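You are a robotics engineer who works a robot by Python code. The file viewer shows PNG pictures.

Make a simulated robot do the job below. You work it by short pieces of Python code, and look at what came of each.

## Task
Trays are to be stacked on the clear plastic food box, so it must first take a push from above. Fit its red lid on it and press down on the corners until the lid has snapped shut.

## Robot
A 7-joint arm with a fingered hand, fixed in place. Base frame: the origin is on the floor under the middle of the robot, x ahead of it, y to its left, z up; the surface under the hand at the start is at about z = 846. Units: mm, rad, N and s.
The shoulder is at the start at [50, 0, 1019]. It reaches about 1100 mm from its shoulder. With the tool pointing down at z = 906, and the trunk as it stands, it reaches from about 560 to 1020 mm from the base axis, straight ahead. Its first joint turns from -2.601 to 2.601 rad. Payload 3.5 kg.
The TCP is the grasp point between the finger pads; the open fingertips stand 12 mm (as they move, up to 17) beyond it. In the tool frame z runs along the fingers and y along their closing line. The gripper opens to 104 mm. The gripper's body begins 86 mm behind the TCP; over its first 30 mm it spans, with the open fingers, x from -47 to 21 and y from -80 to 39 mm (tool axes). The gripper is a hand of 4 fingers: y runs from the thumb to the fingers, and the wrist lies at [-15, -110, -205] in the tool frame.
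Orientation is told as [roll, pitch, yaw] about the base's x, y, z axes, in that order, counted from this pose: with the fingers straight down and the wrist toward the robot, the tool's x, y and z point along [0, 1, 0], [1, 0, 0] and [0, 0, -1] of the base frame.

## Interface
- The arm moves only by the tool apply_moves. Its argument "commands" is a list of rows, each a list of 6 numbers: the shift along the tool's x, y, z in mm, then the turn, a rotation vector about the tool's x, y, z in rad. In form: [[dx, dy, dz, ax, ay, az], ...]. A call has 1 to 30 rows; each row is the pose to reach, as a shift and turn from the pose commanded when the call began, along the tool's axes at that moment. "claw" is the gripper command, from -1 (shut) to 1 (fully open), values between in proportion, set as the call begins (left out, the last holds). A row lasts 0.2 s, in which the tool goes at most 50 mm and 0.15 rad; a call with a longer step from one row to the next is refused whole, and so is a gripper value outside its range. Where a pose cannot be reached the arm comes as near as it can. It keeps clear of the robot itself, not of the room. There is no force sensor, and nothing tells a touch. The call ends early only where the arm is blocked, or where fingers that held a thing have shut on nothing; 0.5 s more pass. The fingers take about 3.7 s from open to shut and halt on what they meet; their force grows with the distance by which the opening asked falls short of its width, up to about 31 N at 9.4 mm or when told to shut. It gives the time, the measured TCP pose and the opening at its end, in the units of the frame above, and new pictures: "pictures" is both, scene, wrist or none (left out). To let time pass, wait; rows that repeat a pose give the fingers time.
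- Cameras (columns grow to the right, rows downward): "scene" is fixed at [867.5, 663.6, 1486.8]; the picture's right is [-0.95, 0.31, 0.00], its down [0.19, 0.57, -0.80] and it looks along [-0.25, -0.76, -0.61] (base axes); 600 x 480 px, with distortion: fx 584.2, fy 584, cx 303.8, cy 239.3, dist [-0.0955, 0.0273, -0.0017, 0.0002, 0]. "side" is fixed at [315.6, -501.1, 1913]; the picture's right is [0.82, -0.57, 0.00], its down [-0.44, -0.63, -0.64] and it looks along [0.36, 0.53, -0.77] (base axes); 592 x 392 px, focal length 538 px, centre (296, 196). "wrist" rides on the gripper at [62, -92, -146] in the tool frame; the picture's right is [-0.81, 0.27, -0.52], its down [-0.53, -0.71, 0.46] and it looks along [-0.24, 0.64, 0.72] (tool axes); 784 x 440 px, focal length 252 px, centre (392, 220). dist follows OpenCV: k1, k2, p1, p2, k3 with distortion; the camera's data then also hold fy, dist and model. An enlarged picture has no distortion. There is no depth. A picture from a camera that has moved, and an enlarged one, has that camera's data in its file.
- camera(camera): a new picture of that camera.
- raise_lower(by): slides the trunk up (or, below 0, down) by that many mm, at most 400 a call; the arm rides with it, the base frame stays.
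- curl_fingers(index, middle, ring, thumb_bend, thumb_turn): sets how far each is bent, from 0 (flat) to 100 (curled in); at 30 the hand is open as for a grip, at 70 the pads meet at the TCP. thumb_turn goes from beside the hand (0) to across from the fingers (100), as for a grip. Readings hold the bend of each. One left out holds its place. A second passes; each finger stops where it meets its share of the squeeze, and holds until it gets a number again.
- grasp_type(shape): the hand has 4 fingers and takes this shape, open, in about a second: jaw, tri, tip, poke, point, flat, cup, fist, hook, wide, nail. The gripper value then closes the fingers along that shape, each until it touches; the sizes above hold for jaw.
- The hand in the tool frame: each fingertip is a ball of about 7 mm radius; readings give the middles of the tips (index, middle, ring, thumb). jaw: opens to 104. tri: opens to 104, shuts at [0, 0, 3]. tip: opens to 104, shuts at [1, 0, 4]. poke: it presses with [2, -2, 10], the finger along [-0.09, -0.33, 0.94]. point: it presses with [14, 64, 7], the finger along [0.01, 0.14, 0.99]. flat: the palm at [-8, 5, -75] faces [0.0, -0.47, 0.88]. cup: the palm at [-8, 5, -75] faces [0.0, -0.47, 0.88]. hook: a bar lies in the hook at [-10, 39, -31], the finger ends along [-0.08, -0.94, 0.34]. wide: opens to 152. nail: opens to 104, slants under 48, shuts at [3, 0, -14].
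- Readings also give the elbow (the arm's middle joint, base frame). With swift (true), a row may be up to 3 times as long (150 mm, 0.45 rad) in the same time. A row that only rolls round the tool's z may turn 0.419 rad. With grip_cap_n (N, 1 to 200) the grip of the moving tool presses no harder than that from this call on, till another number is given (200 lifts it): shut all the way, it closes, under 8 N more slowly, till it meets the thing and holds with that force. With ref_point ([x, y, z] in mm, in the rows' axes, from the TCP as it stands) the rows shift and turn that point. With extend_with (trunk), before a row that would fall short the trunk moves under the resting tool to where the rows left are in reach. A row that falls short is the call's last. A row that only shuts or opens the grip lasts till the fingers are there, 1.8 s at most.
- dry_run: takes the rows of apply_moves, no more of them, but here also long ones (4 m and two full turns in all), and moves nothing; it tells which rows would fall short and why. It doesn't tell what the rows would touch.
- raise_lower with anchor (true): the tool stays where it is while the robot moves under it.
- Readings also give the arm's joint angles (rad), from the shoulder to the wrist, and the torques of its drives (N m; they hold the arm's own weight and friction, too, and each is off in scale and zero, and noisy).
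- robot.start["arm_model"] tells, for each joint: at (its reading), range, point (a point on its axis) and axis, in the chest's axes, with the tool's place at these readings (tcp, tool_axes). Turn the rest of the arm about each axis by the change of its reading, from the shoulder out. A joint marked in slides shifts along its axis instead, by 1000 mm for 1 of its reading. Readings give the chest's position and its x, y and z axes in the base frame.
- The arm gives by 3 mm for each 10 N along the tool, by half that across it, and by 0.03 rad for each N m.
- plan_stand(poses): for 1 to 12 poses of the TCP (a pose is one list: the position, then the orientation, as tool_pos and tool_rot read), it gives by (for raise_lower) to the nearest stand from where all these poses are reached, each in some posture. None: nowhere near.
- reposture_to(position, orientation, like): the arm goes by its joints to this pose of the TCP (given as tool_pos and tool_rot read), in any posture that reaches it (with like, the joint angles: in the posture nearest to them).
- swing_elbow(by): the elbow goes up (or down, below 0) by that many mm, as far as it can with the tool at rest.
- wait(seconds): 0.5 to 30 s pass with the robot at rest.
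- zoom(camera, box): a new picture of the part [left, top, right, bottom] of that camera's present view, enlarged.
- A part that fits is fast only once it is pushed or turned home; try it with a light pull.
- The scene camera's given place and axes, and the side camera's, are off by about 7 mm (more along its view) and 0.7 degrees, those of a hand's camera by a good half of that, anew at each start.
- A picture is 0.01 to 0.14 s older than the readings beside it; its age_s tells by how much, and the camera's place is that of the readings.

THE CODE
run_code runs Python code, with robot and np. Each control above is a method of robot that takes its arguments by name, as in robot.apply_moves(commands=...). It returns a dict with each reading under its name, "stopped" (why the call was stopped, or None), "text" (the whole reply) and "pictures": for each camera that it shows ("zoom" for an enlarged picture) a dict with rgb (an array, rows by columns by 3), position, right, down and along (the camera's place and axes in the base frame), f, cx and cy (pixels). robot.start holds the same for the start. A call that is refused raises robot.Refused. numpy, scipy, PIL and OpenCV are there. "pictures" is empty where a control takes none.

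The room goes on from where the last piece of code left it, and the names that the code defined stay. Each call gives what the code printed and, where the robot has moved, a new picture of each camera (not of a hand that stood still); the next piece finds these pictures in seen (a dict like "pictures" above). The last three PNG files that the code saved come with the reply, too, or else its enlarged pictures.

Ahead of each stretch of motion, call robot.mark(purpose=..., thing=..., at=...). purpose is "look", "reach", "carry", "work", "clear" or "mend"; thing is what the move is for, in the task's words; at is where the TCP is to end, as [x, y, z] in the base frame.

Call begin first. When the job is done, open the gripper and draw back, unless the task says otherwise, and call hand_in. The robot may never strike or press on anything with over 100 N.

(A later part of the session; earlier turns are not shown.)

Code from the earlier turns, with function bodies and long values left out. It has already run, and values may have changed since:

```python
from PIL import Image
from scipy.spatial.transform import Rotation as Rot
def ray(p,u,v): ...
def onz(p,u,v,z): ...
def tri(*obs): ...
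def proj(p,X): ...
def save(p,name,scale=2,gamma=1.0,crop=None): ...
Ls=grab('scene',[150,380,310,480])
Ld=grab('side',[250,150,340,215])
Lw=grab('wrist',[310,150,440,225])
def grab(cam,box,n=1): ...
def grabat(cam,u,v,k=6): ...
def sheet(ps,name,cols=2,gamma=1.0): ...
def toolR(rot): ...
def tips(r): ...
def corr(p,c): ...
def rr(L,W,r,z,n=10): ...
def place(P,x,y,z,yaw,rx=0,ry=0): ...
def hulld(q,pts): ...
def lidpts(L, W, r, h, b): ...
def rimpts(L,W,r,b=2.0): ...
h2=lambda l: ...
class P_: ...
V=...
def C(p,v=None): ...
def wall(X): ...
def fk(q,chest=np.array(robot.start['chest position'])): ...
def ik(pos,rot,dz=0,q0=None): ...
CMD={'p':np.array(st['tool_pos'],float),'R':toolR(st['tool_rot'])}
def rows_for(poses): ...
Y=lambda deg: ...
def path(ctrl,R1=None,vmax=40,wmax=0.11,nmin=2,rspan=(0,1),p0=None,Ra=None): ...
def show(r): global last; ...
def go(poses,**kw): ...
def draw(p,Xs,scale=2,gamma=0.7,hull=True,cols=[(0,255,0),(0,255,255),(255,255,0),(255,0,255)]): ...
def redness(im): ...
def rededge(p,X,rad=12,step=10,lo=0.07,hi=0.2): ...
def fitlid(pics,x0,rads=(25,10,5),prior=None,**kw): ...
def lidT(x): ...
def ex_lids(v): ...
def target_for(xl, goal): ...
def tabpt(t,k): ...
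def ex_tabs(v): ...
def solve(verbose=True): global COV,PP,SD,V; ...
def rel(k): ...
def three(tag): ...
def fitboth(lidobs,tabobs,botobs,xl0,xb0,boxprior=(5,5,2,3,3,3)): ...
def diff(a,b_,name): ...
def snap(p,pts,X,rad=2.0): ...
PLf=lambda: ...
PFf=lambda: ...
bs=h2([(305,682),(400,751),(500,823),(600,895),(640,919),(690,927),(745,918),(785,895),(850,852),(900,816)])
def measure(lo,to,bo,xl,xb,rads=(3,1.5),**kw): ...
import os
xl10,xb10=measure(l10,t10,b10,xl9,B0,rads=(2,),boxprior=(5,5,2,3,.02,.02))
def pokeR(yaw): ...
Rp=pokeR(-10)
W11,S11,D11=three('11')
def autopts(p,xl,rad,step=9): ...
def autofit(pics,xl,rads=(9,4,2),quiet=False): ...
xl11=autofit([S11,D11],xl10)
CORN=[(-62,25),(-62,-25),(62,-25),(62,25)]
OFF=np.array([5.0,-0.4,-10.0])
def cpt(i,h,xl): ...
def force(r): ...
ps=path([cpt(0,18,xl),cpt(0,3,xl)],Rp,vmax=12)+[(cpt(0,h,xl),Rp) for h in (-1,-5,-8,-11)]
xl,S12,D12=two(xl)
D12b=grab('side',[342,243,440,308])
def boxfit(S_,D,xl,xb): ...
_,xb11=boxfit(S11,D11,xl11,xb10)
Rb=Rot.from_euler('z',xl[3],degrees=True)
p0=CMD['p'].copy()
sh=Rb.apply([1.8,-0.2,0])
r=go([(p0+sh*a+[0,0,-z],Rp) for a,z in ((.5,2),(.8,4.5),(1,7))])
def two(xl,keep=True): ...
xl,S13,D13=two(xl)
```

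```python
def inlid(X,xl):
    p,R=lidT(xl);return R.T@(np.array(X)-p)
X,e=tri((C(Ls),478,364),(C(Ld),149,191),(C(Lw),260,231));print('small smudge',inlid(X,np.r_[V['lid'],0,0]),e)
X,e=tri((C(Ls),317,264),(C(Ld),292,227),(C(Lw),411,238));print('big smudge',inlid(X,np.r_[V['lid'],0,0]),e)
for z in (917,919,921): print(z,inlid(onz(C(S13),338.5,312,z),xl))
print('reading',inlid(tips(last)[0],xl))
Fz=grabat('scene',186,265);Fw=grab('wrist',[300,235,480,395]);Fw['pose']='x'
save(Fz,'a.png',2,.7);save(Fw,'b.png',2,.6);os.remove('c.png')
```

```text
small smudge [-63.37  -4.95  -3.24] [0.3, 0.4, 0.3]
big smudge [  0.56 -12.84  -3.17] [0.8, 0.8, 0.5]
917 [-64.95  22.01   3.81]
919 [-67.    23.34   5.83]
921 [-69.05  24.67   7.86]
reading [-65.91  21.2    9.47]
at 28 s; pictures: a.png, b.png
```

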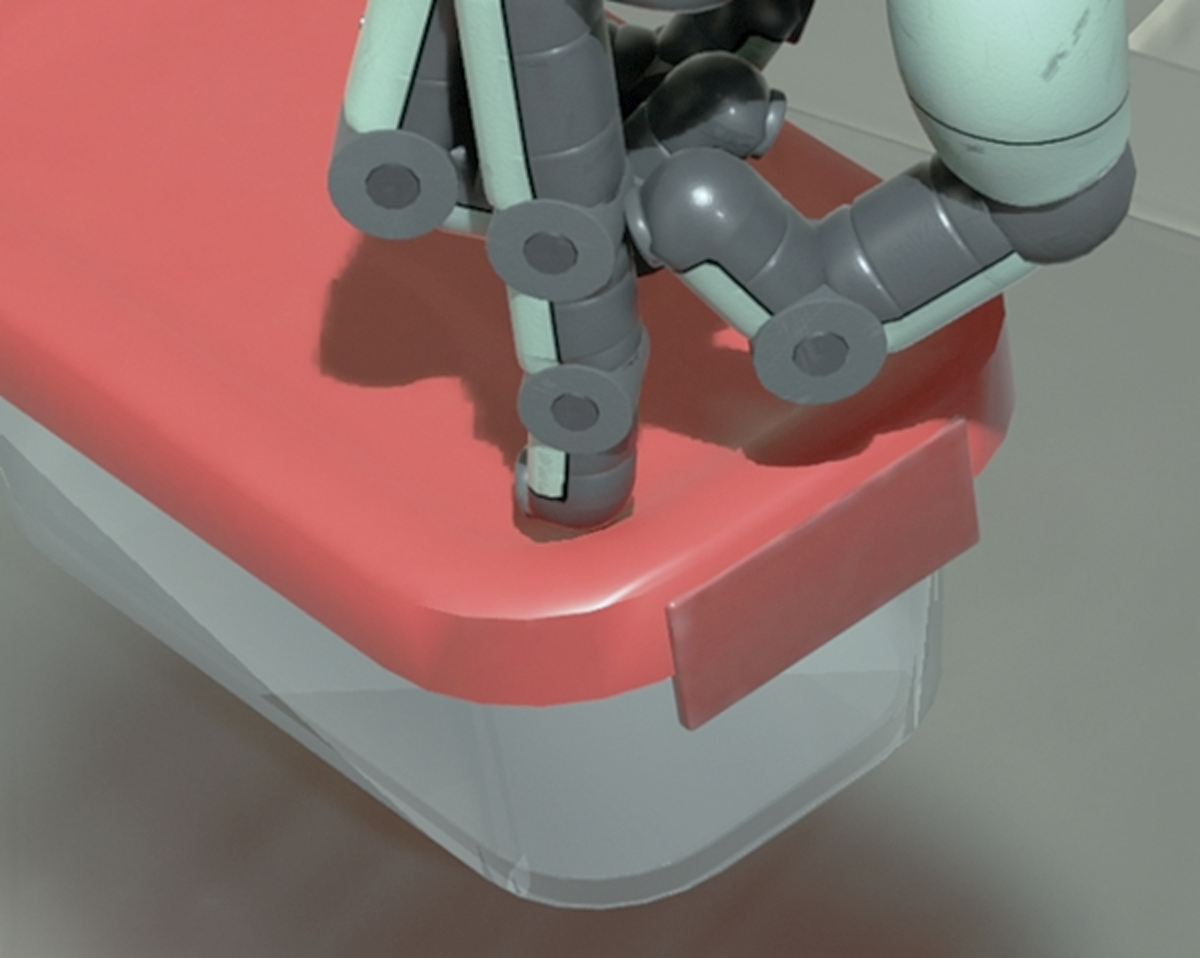

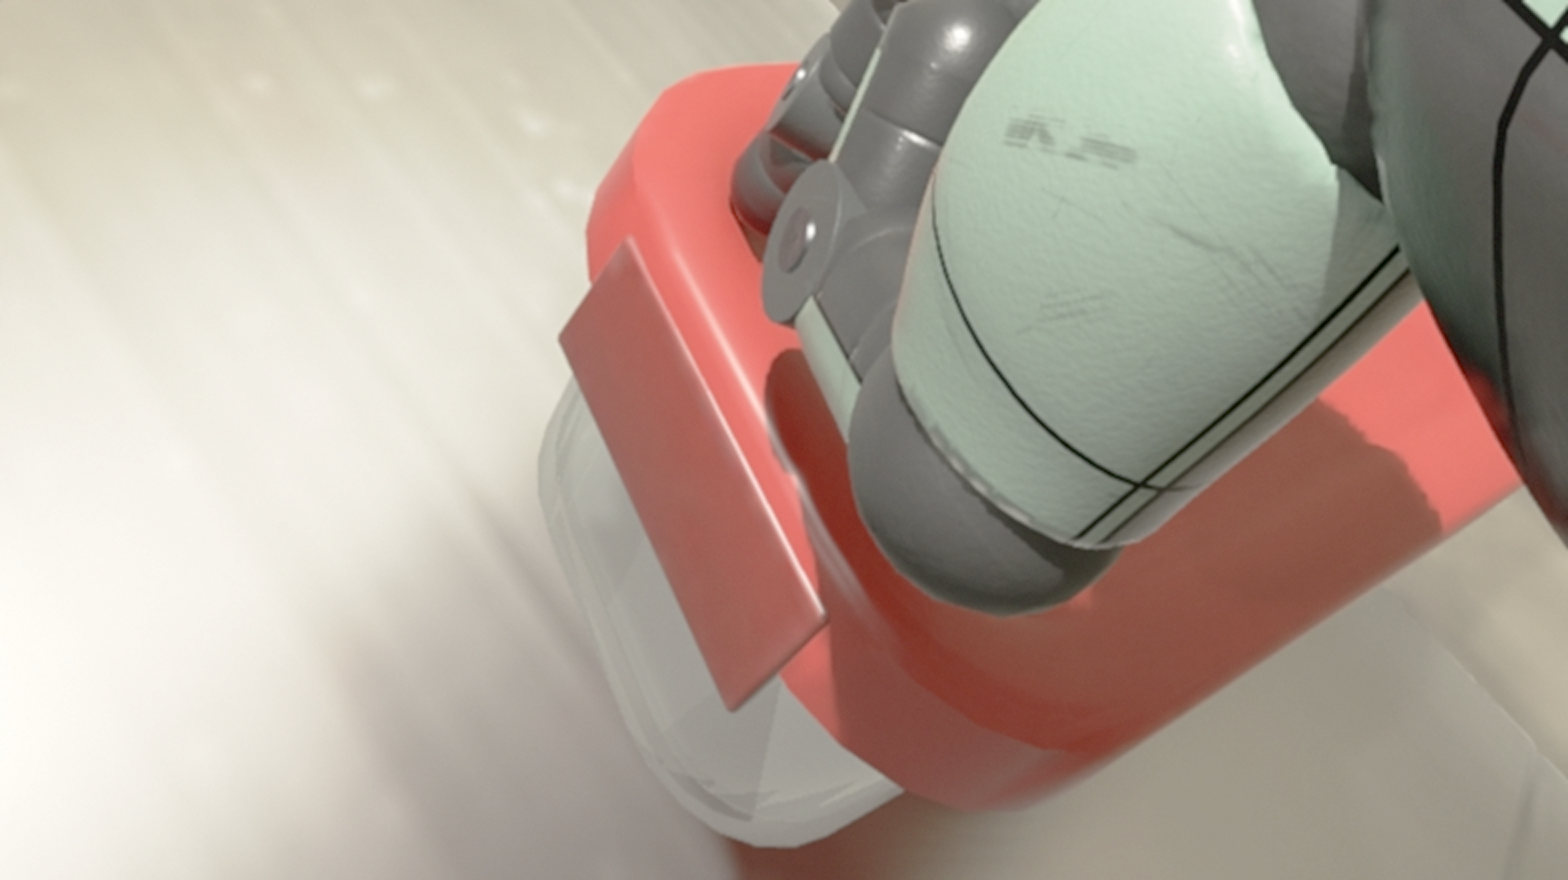

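```python
p0=CMD['p'].copy();sh=Rb.apply([0.4,0,0])
robot.mark(purpose='work',thing='first corner of the red lid',at=[float(x) for x in p0+sh+[0,0,-5]])
r=go([(p0+sh*a+[0,0,-z],Rp) for a,z in ((.5,2.5),(1,5))]);print('F',force(r),tips(r)[0])
xl,S14,D14=two(xl);_,xb=boxfit(S14,D14,xl,xb11)
```

```text
stopped stopped in row 2: the arm was blocked; the commanded pose is now the measured one
time_s 29.6
tool_pos [826.9, -39.4, 926.8]
tool_rot [0.114, -0.374, -0.199]
grip_width 0.2
bend [70.0, 93.0, 95.0, 100.0, 100.0]
fingertips [[2.7, 0.0, 3.0], [-8.8, -3.9, -46.5], [-24.0, -6.8, -54.3], [6.3, -3.2, -41.1]]
joint angles [0.07, 1.665, 0.101, 0.101, -0.033, -0.639, 0.162]
joint torques [0.84, 12.21, 2.97, 2.39, 0.18, 0.1, 0.49]
chest position [-0.6, 0.1, 1017.6]
meas-cmd [-0.35  0.21 26.16] mrad [  9.74 -40.45  -1.81]
time_s: 29.6
tool_pos: [826.9, -39.4, 926.8]
tool_rot: [0.114, -0.374, -0.199]
grip_width: 0.2
shape: poke
bend: [70.0, 93.0, 95.0, 100.0, 100.0]
fingertips: [[2.7, 0.0, 3.0], [-8.8, -3.9, -46.5], [-24.0, -6.8, -54.3], [6.3, -3.2, -41.1]]
joint angles: [0.07, 1.665, 0.101, 0.101, -0.033, -0.639, 0.162]
joint torques: [0.84, 12.21, 2.97, 2.39, 0.18, 0.1, 0.49]
elbow: [547.2, -33.4, 1066.9]
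joints allow a turn about the tool's z of: [2.793, -3.142]
trunk travel left (down, up): [-504.0, 206.0]
chest position: [-0.6, 0.1, 1017.6]
chest axes: [[1.0, -0.0002, 0.0008], [0.0002, 1.0, -0.0004], [-0.0008, 0.0004, 1.0]]
stopped in row 2: the arm was blocked; the commanded pose is now the measured one
F 4.227236515522562 [828.46 -36.63 924.31]
lid [ 842.09 -104.14  914.56  -60.57   -1.7    -0.02] +- [0.04 0.06 0.04 0.04 0.05 0.04] n [62, 76] rms 0.46 
 corner heights over rim [7.25 9.51 9.56 7.3 ]
lid [ 842.09 -104.12  914.57  -60.58   -1.71   -0.03] +- [0.08 0.1  0.08 0.08 0.11 0.07]
box [ 840.9  -104.16  846.85  -60.02   -0.2     0.  ] +- [0.28 0.35 0.21 0.21 0.61 0.25] rms 0.48
lid in box [0.56 0.81 8.35] rpy [-1.51 -0.02 -0.55]
at 30 s; pictures: scene, wrist, side, b.png, c.png
```

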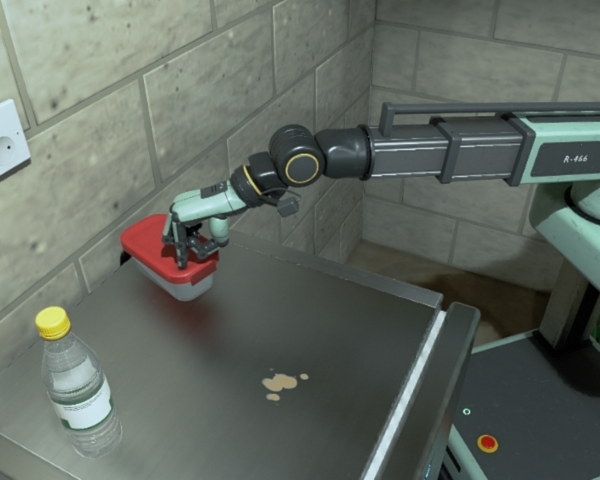

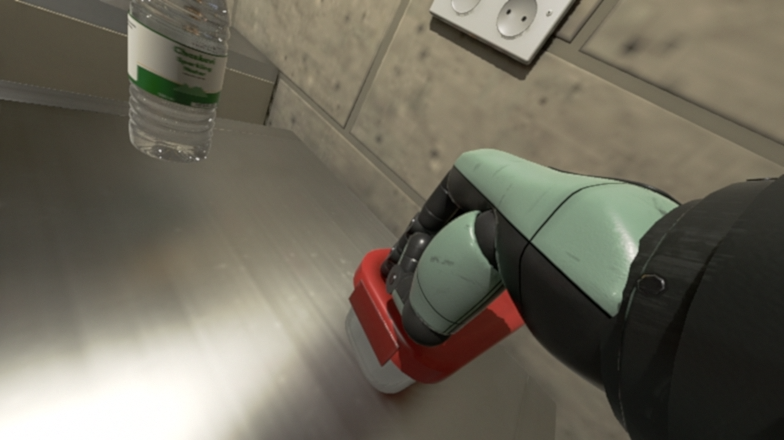

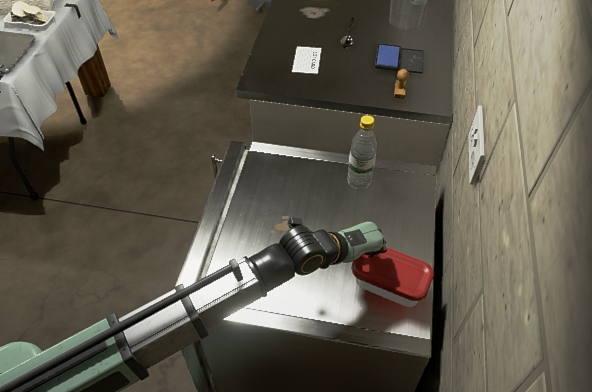

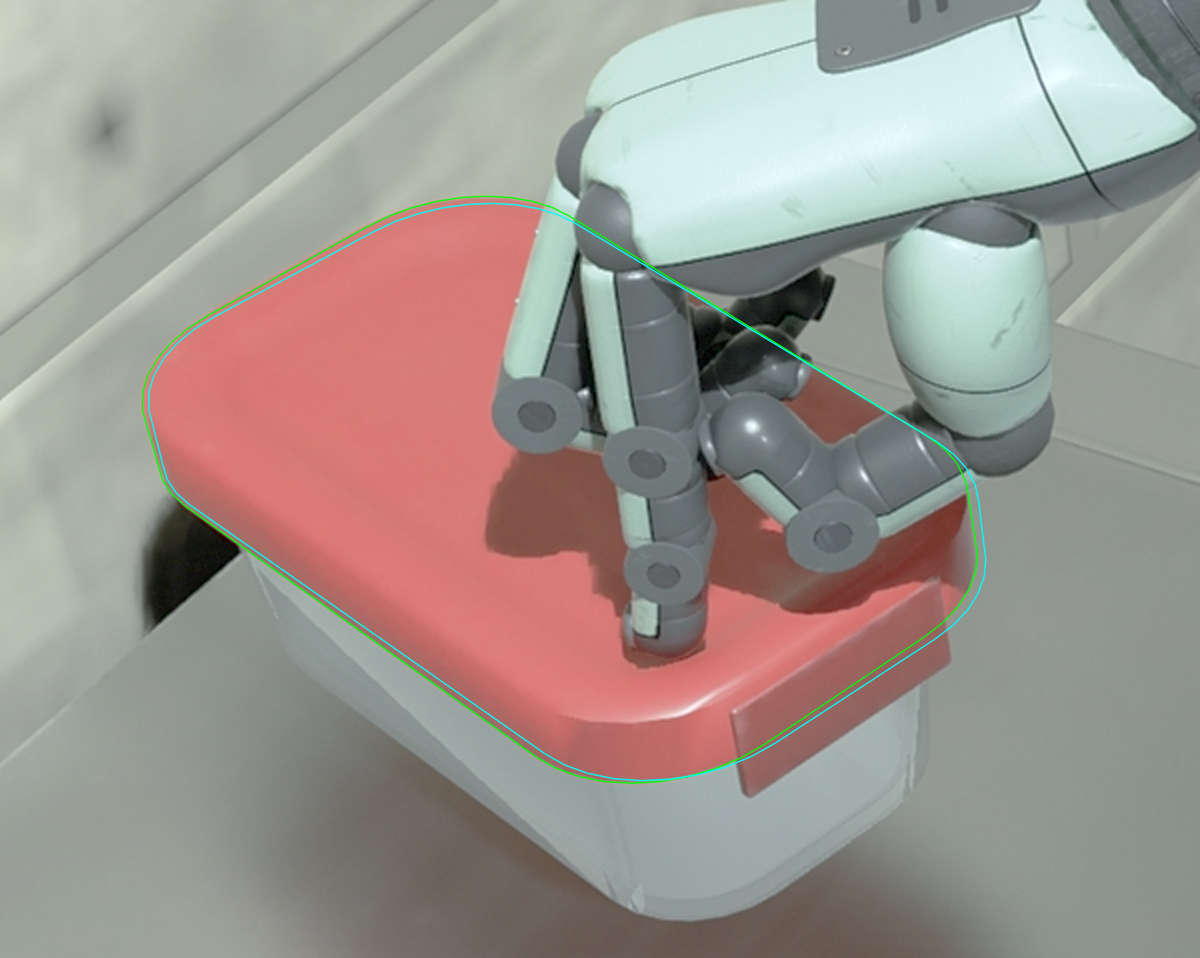

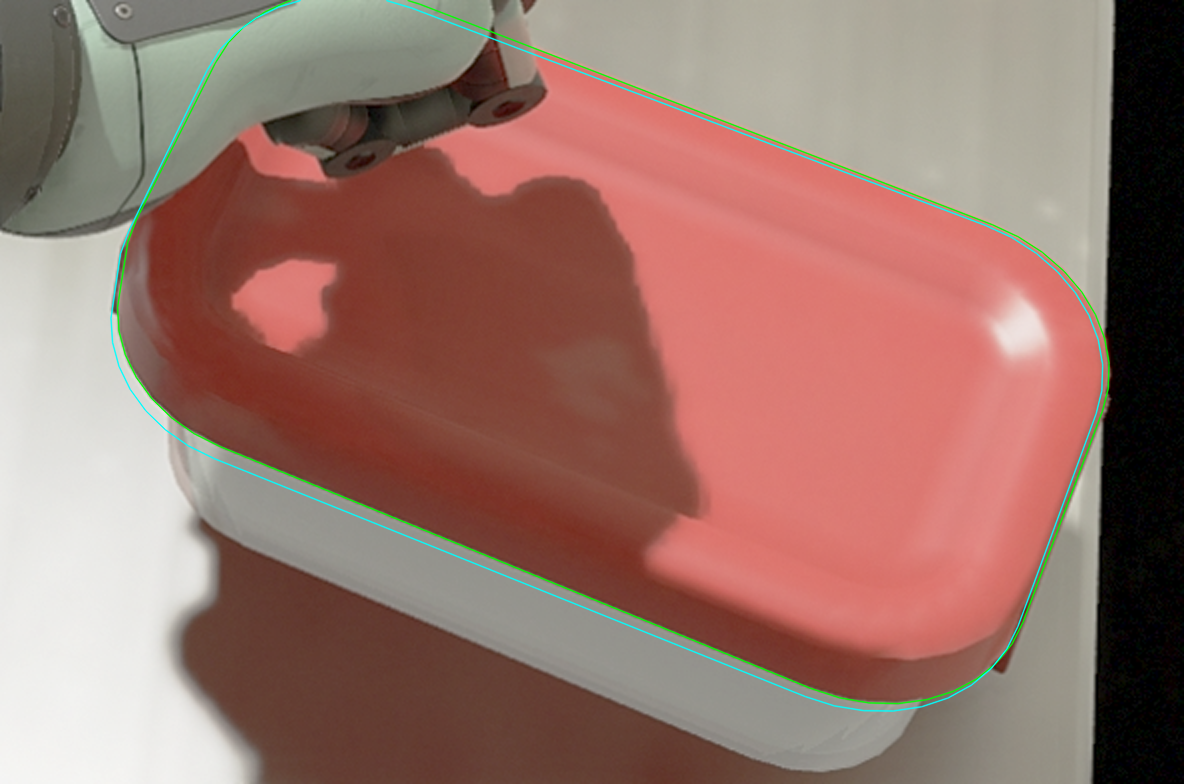

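```python
CMD['p']=np.array(last['tool_pos'])+[0,0,-1.8];CMD['R']=toolR(last['tool_rot'])
Rp=toolR([0.105,-0.36,-0.19])
CORN=[(-64,24),(-64,-24),(64,-24),(64,24)]
OFF=np.array([0.8,2.4,-12.5])
xq=xl13=np.array([840.9,-104.4,913.6,-60.3,0,0])
a=CMD['p'];t=cpt(1,7,xq)
ps=path([a+[0,0,22],t+[0,0,15],t],Rp,vmax=16,rspan=(.2,.9))
robot.mark(purpose='reach',thing='second corner of the red lid',at=[float(x) for x in cpt(1,0,xq)])
r=go(ps);print('F',force(r))
xl,S15,D15=two(xq);_,xb=boxfit(S15,D15,xl,xb11);print('tip',inlid(tips(r)[0],xl))
```

```text
stopped None
time_s 31.4
tool_pos [789.4, -63.9, 931.4]
tool_rot [0.103, -0.349, -0.185]
grip_width 0.2
bend [71.0, 93.0, 95.0, 100.0, 100.0]
fingertips [[2.6, -1.0, 3.2], [-8.8, -3.9, -46.5], [-24.0, -6.8, -54.3], [6.0, -3.5, -42.2]]
joint angles [0.117, 1.686, 0.084, 0.086, 0.04, -0.688, 0.068]
joint torques [1.02, 15.62, 3.02, 2.64, 0.33, 0.83, 0.64]
chest position [-0.6, 0.7, 1017.6]
meas-cmd [ 1.86 -0.8  -1.74] mrad [ 0.21 11.16  4.31]
F -1.4781921035949992
lid [ 841.55 -104.65  913.59  -62.44   -0.06    0.03] +- [0.04 0.06 0.04 0.04 0.06 0.04] n [82, 78] rms 0.46 
 corner heights over rim [7.42 7.5  7.43 7.35]
lid [ 841.57 -104.63  913.59  -62.44   -0.08    0.03] +- [0.07 0.1  0.07 0.07 0.12 0.07]
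box [ 841.03 -104.22  846.73  -60.35   -0.05    0.  ] +- [0.29 0.37 0.22 0.22 0.67 0.28] rms 0.52
lid in box [0.62 0.2  7.49] rpy [-0.03  0.03 -2.09]
tip [-62.51 -25.55  14.67]
at 31 s; pictures: scene, wrist, side, b.png, c.png
```

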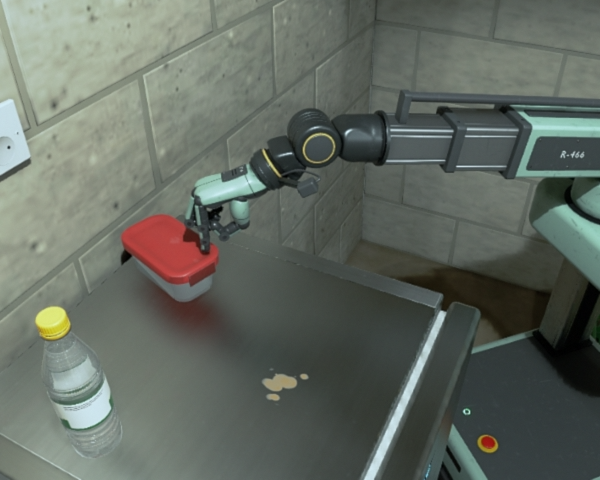

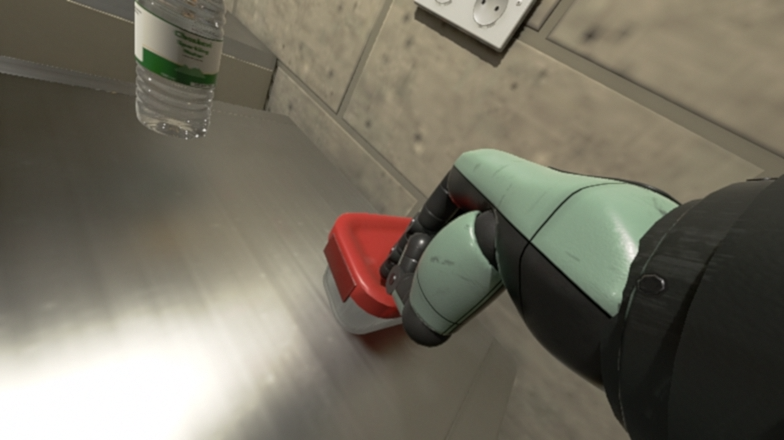

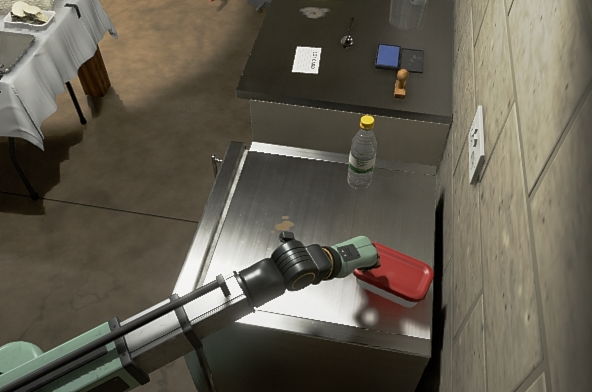

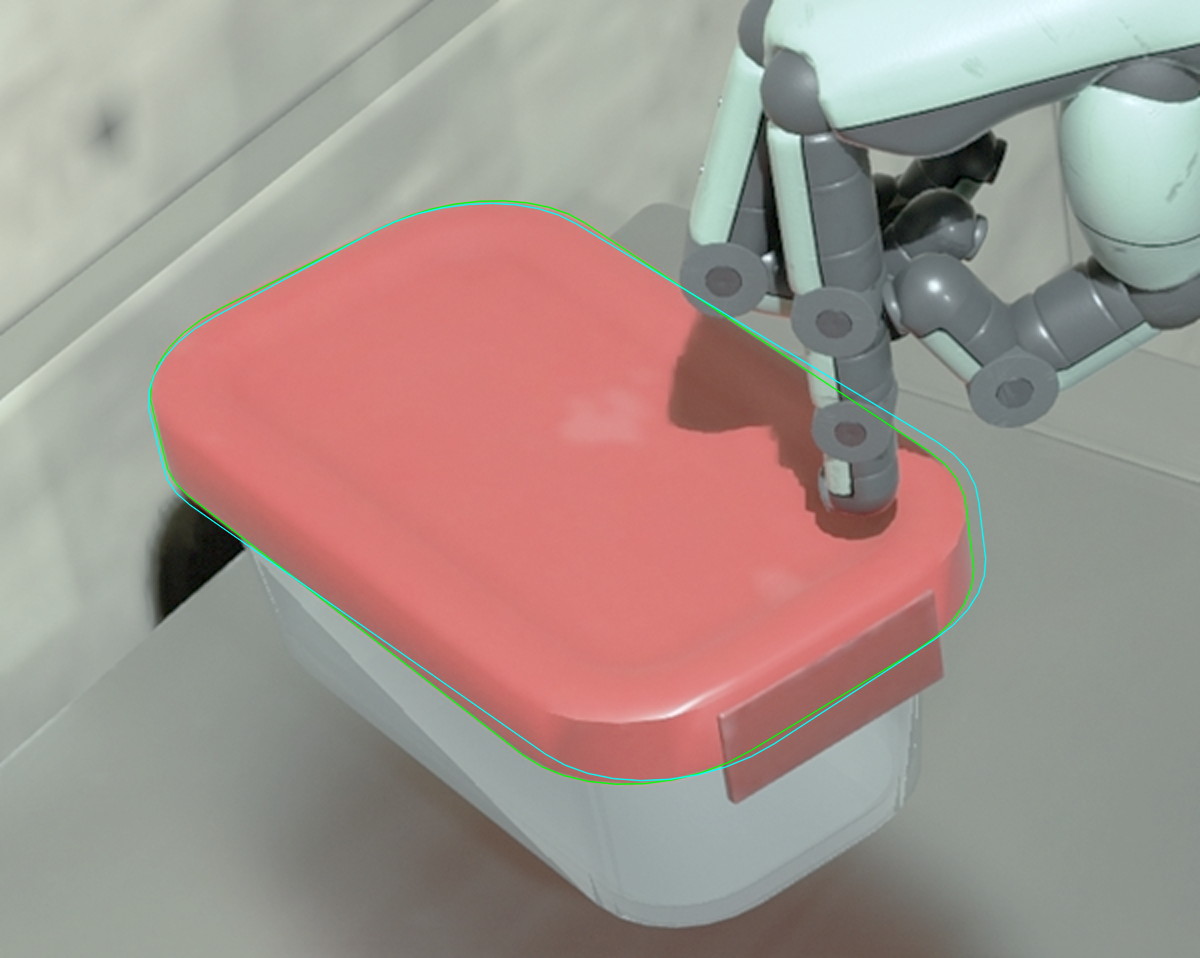

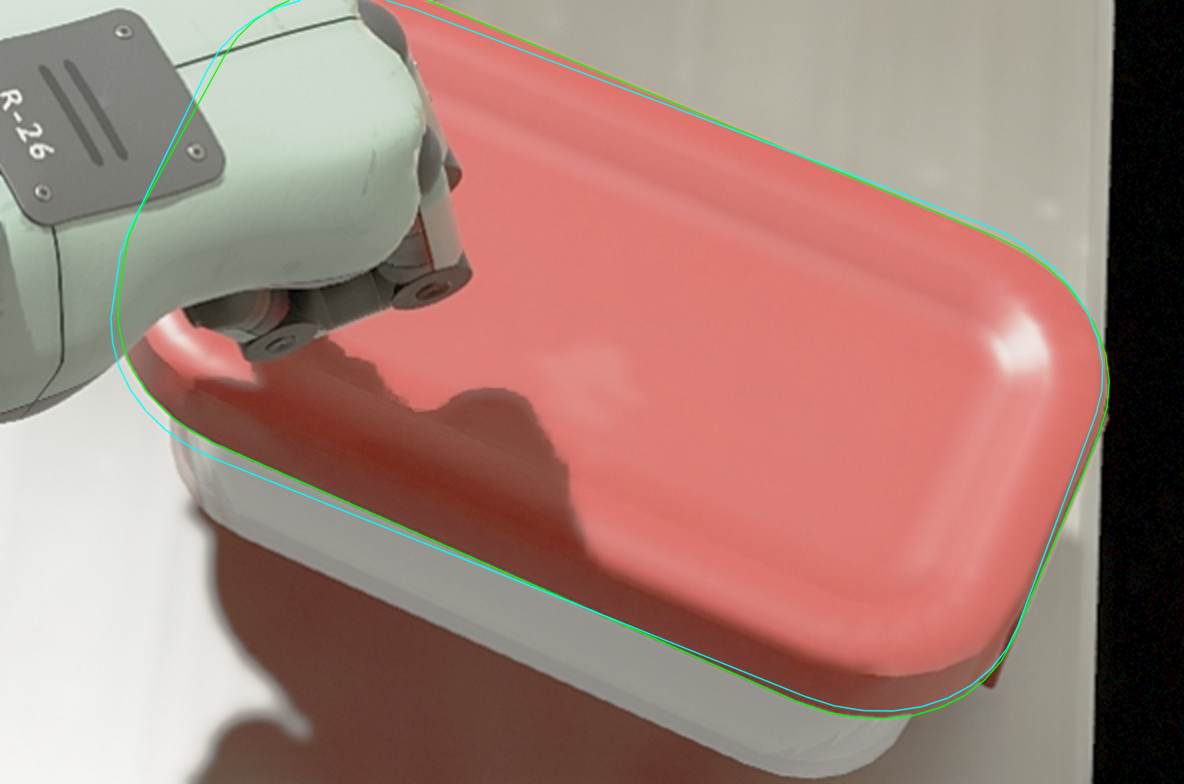

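```python
def pressrows(i,xy,zc,xl,over=17.5,inw=(1.0,0.6)):
    Rb=Rot.from_euler('z',xl[3],degrees=True);sh=Rb.apply([-np.sign(CORN[i][0])*inw[0],-np.sign(CORN[i][1])*inw[1],0])
    return [(np.r_[xy,zc-over*a]+sh*a,Rp) for a in (0.03,.3,.58,.83,1)]
ZC=CMD['p'][2]-(last['tool_pos'][2]-926.5)
Rb=Rot.from_euler('z',xl[3],degrees=True)
ps=pressrows(1,(CMD['p']+Rb.apply([-1,0.3,0]))[:2],ZC,xl)
robot.mark(purpose='work',thing='second corner of the red lid',at=[float(x) for x in ps[-1][0]])
r=go(ps);print('F',force(r))
xl15=xl.copy()
xl,S16,D16=two(xl);print('tip',inlid(tips(r)[0],xl))
```

```text
stopped None
time_s 33.0
tool_pos [787.6, -60.9, 922.0]
tool_rot [0.109, -0.369, -0.187]
grip_width 0.2
bend [69.0, 93.0, 95.0, 100.0, 100.0]
fingertips [[2.0, 3.6, 4.4], [-8.8, -3.9, -46.5], [-24.0, -6.8, -54.3], [6.2, -3.1, -41.8]]
joint angles [0.117, 1.662, 0.084, 0.084, 0.042, -0.646, 0.068]
joint torques [2.96, -4.63, 0.82, 0.4, -0.66, -3.87, 0.04]
chest position [-3.4, 0.2, 1017.9]
meas-cmd [-0.74  1.78 11.26] mrad [ 1.98 -9.54  4.43]
F 25.878524884517848
lid [ 841.19 -104.71  913.54  -62.41    0.13   -0.24] +- [0.04 0.05 0.04 0.04 0.06 0.04] n [80, 83] rms 0.48 
 corner heights over rim [7.16 6.98 7.59 7.77]
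tip [-62.55 -21.85   6.19]
at 33 s; pictures: scene, wrist, side, b.png, c.png
```

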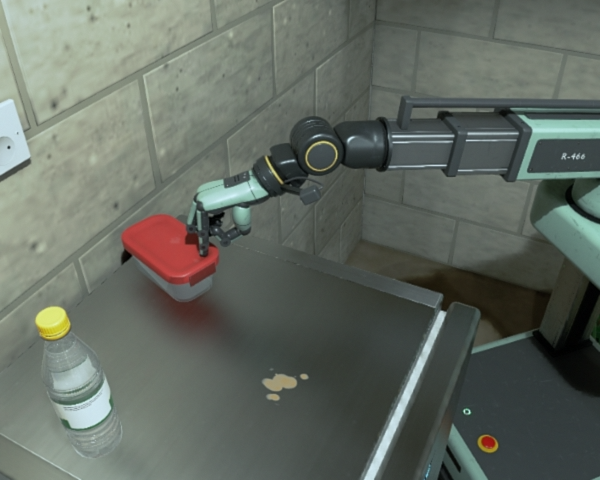

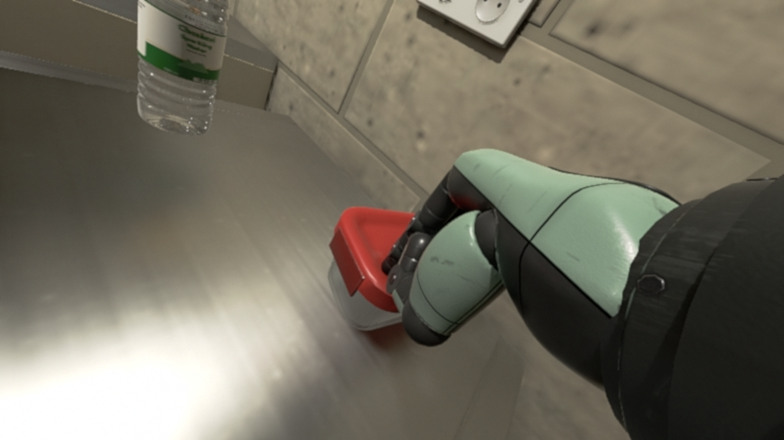

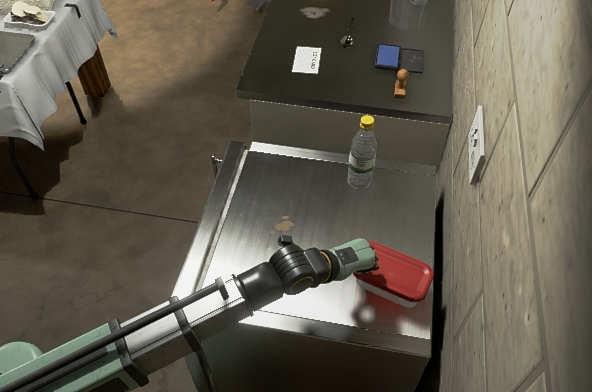

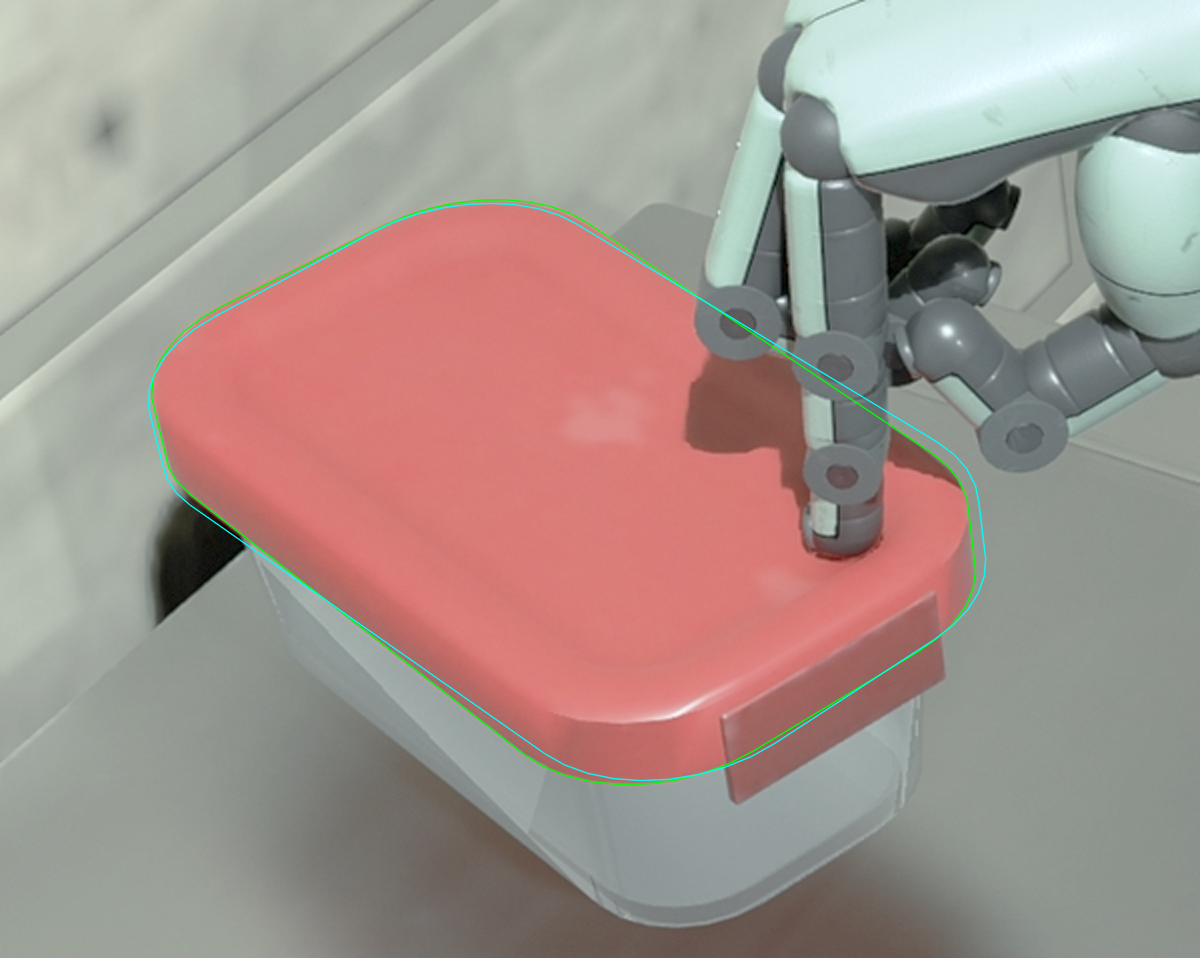

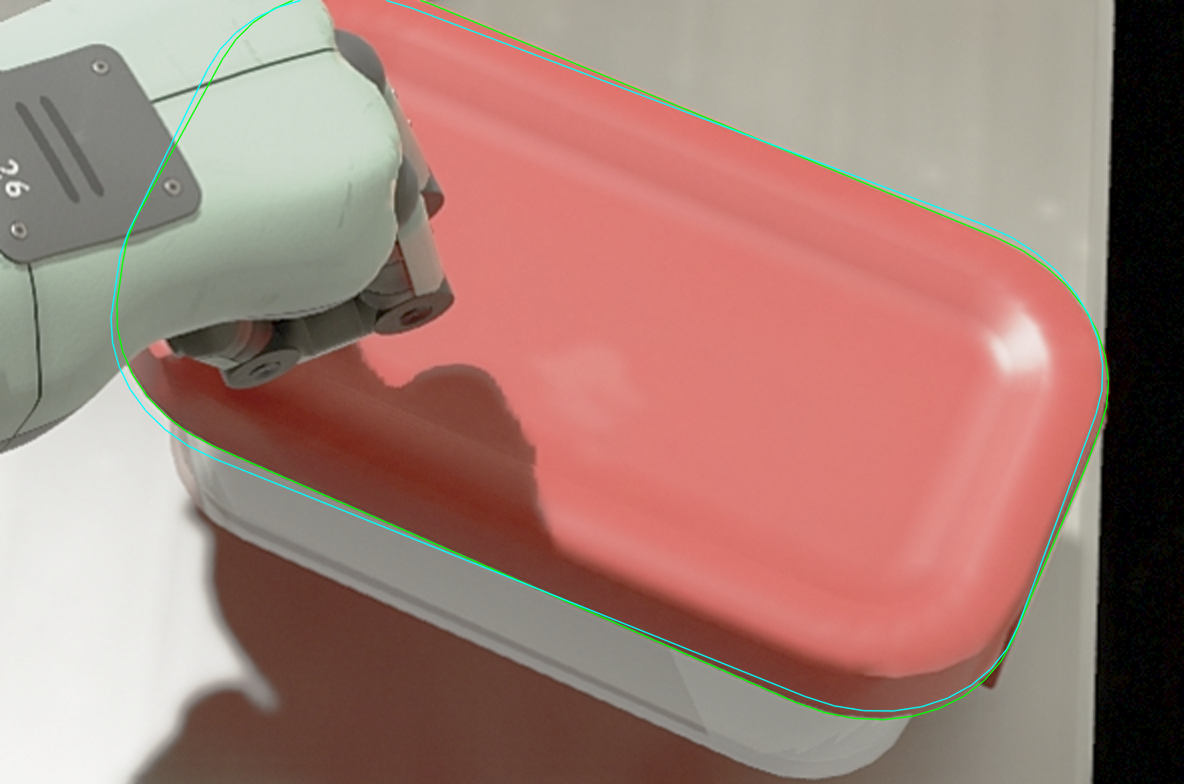

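```python
p0=CMD['p'].copy()
robot.mark(purpose='work',thing='second corner of the red lid',at=[float(x) for x in p0+[0,0,-4.3]])
r=go([(p0+[0,0,-z],Rp) for z in (2.3,4.3)]);print('F',force(r))
xl,S17,D17=two(xl,False);print('tip',inlid(tips(r)[0],xl))
assert not r['stopped']
OFF=np.array([2.2,1.9,0])
def cxy(i,xl): return (place(np.array([[*CORN[i],0.]]),*xl[:4])[0]-OFF)[:2]
def hop(i,xl,h=5):
    a=CMD['p'].copy();n=max(2,int(np.ceil((ZC-a[2])/8)))
    up=[(np.r_[a[:2],a[2]+(ZC-a[2])*k/n],Rp) for k in range(1,n+1)]
    a=up[-1][0];t=np.r_[cxy(i,xl),ZC+h]
    return up+path([a+[0,0,26],t+[0,0,20],t],Rp,vmax=26,p0=a,Ra=Rp)
CORN=[(-64,24),(-64,-24),(62,-24.5),(62,24.5)]
ps=hop(2,xl15);print(np.array([p for p,_ in ps]))
robot.mark(purpose='reach',thing='third corner of the red lid',at=[float(x) for x in ps[-1][0]])
r=go(ps)
xl,S18,D18=two(xl15);print('tip',inlid(tips(r)[0],xl))
```

```text
stopped None
time_s 34.0
tool_pos [787.5, -60.9, 921.5]
tool_rot [0.108, -0.376, -0.186]
grip_width 0.2
bend [69.0, 93.0, 95.0, 100.0, 100.0]
fingertips [[2.0, 3.6, 4.4], [-8.8, -3.9, -46.5], [-24.0, -6.8, -54.3], [6.2, -3.1, -41.8]]
joint angles [0.117, 1.658, 0.082, 0.082, 0.042, -0.635, 0.068]
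joint torques [3.16, -11.7, -3.61, -3.42, -0.86, -6.16, -0.12]
chest position [-3.8, 0.3, 1017.9]
meas-cmd [-0.84  1.78 15.06] mrad [ -0.24 -16.24   5.08]
F 35.28086177996317
lid [ 841.27 -104.65  913.84  -62.33    0.     -0.41] +- [0.04 0.06 0.04 0.04 0.06 0.04] n [73, 68] rms 0.46 
 corner heights over rim [7.15 7.15 8.21 8.21]
tip [-62.58 -21.95   5.56]
[[ 788.34  -62.68  913.71]
 [ 788.34  -62.68  920.98]
 [ 788.34  -62.68  928.24]
 [ 789.99  -65.81  935.29]
 [ 796.3   -77.82  942.11]
 [ 805.77  -95.81  946.28]
 [ 816.8  -116.77  947.97]
 [ 827.85 -137.78  947.32]
 [ 837.43 -155.98  944.47]
 [ 844.13 -168.71  939.45]
 [ 846.31 -172.85  933.24]]
stopped None
time_s 37.5
tool_pos [847.0, -172.6, 930.9]
tool_rot [0.103, -0.35, -0.185]
grip_width 0.2
bend [71.0, 93.0, 95.0, 100.0, 100.0]
fingertips [[3.2, 0.5, 2.1], [-8.8, -3.9, -46.5], [-24.0, -6.8, -54.3], [6.2, -3.1, -41.8]]
joint angles [0.276, 1.67, 0.124, 0.124, 0.248, -0.695, -0.18]
joint torques [0.34, 17.14, 1.73, 1.2, 0.49, 0.91, 0.55]
chest position [-0.2, -0.2, 1018.6]
meas-cmd [ 0.69  0.25 -2.34] mrad [ 0.02 10.17  4.3 ]
lid [834.23 -95.84 913.75 -56.51  -0.2    0.04] +- [0.05 0.06 0.04 0.05 0.07 0.04] n [71, 36] rms 0.36 
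 corner heights over rim [7.51 7.78 7.67 7.41]
tip [ 69.36 -28.62  15.62]
at 38 s; pictures: scene, wrist, side, b.png, c.png
```

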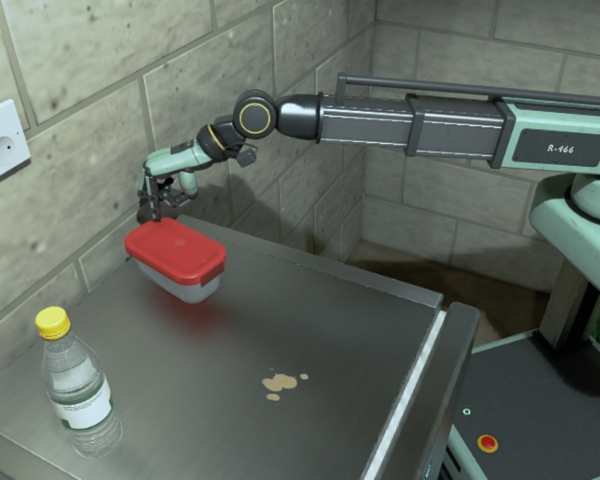

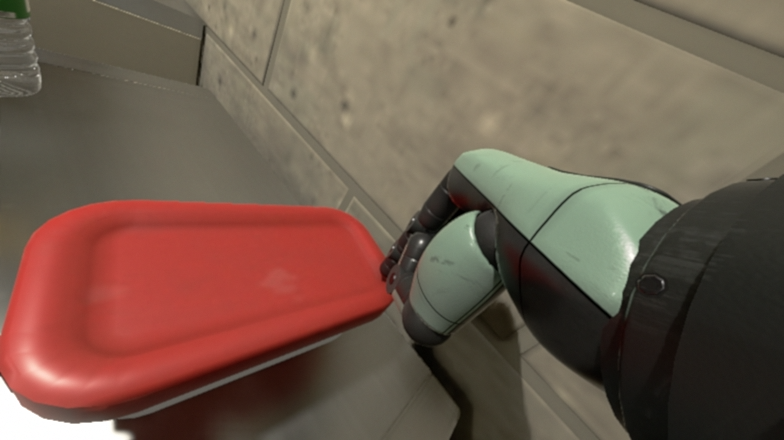

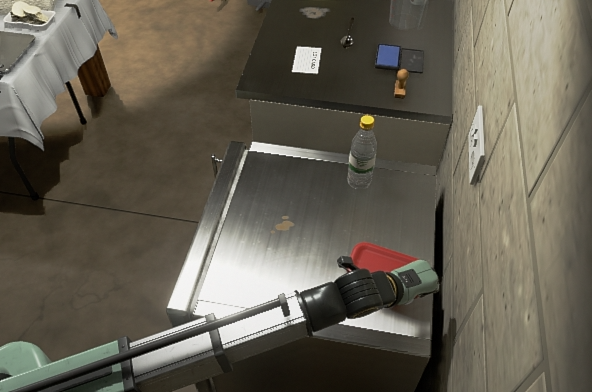

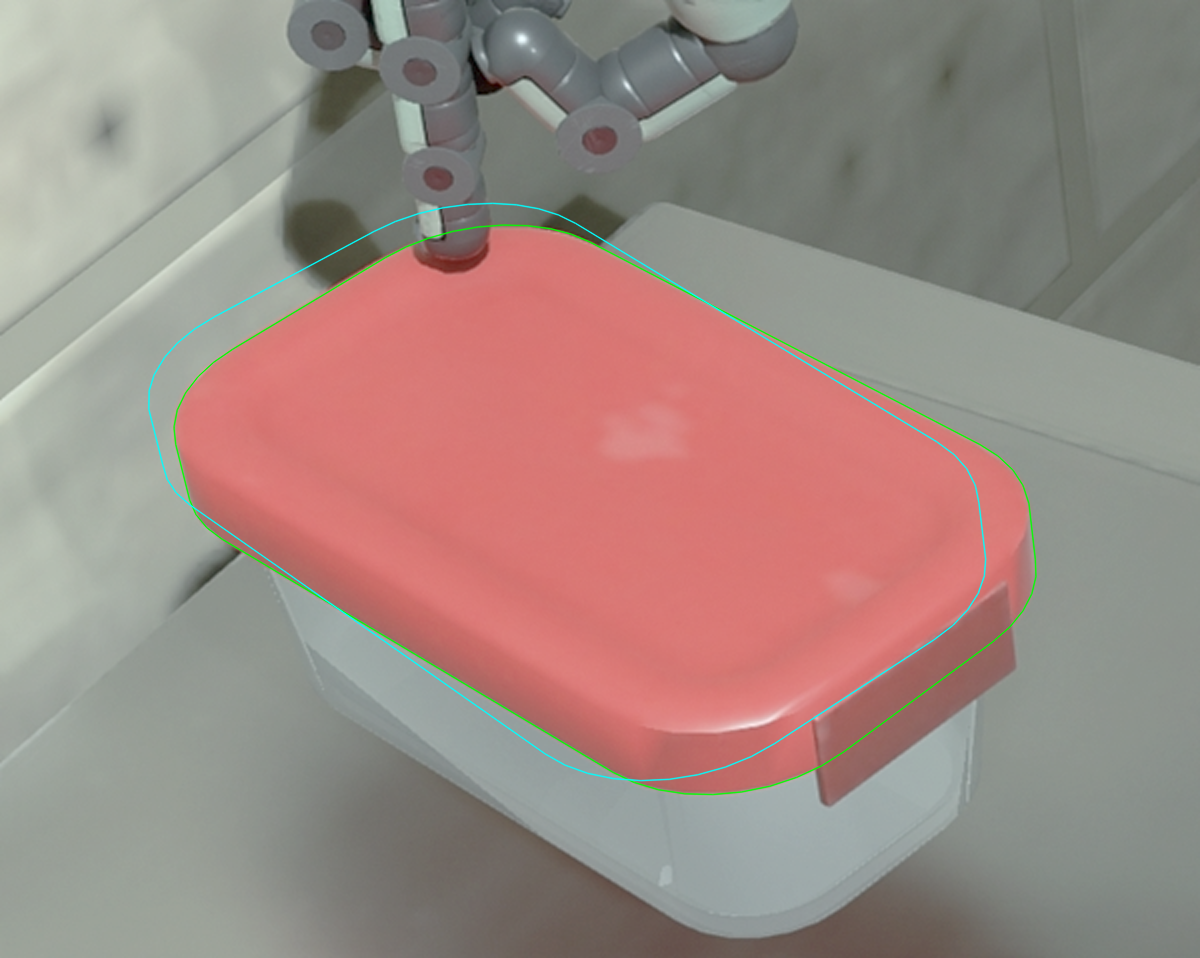

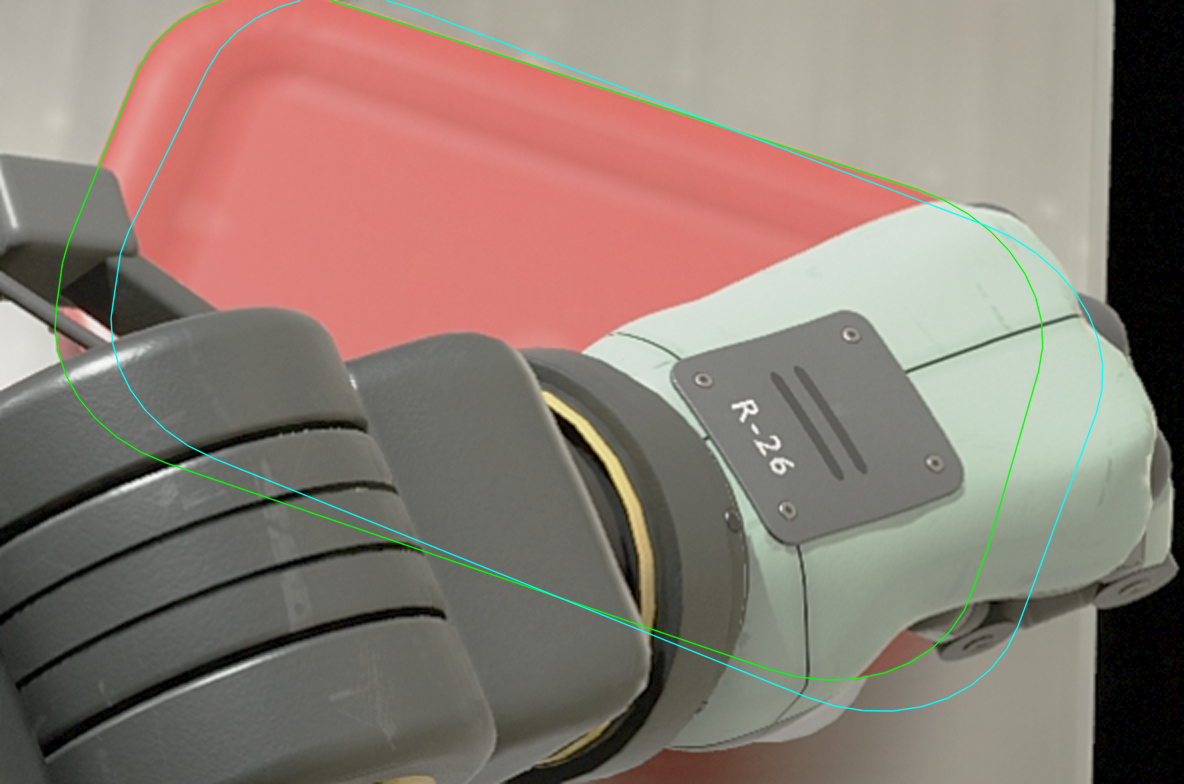

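```python
xl18=xl.copy();Rb=Rot.from_euler('z',xl[3],degrees=True)
ZC=CMD['p'][2]-(last['tool_pos'][2]-926.5)
xy3=(CMD['p']+Rb.apply([-1.2,-1.2,0]))[:2]
inw=Rb.apply([-1.5,1.3,0])
ps=[(np.r_[xy3,ZC-20*a]+inw*a,Rp) for a in (0,.2,.4,.6)]
robot.mark(purpose='work',thing='third corner of the red lid',at=[float(x) for x in np.r_[xy3,ZC-20]+inw])
r=go(ps);print('F',force(r))
def two(xl,keep=True,rads=(14,9,4,2)):
    S_=grab('scene',[110,190,244,308]);D=grab('side',[334,236,440,308])
    x=autofit([S_,D],xl,rads)
    if keep:
        X=place(PLf(),*x)
        Image.fromarray(draw(S_,[X],gamma=.6)).save('b.png')
    return x,S_,D
xl,S19,D19=two(xl);print('tip',inlid(tips(r)[0],xl))
```

```text
stopped None
time_s 38.9
tool_pos [844.4, -170.5, 928.0]
tool_rot [0.104, -0.369, -0.188]
grip_width 0.2
bend [70.0, 93.0, 95.0, 100.0, 100.0]
fingertips [[1.9, 4.0, 4.0], [-8.8, -3.9, -46.5], [-24.0, -6.8, -54.3], [6.2, -3.1, -41.8]]
joint angles [0.274, 1.658, 0.122, 0.122, 0.255, -0.665, -0.185]
joint torques [-1.19, -1.3, -0.04, -0.12, -0.23, -3.34, 0.28]
chest position [-2.6, 0.8, 1018.7]
meas-cmd [-0.4   0.83 11.16] mrad [-2.61 -8.66  1.64]
F 22.158127159769062
lid [834.93 -96.38 914.48 -56.55   0.15   1.01] +- [0.05 0.06 0.04 0.05 0.07 0.04] n [75, 45] rms 0.38 
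 corner heights over rim [9.73 9.53 6.91 7.11]
tip [ 68.75 -27.66  12.73]
at 39 s; pictures: scene, wrist, side, b.png
```

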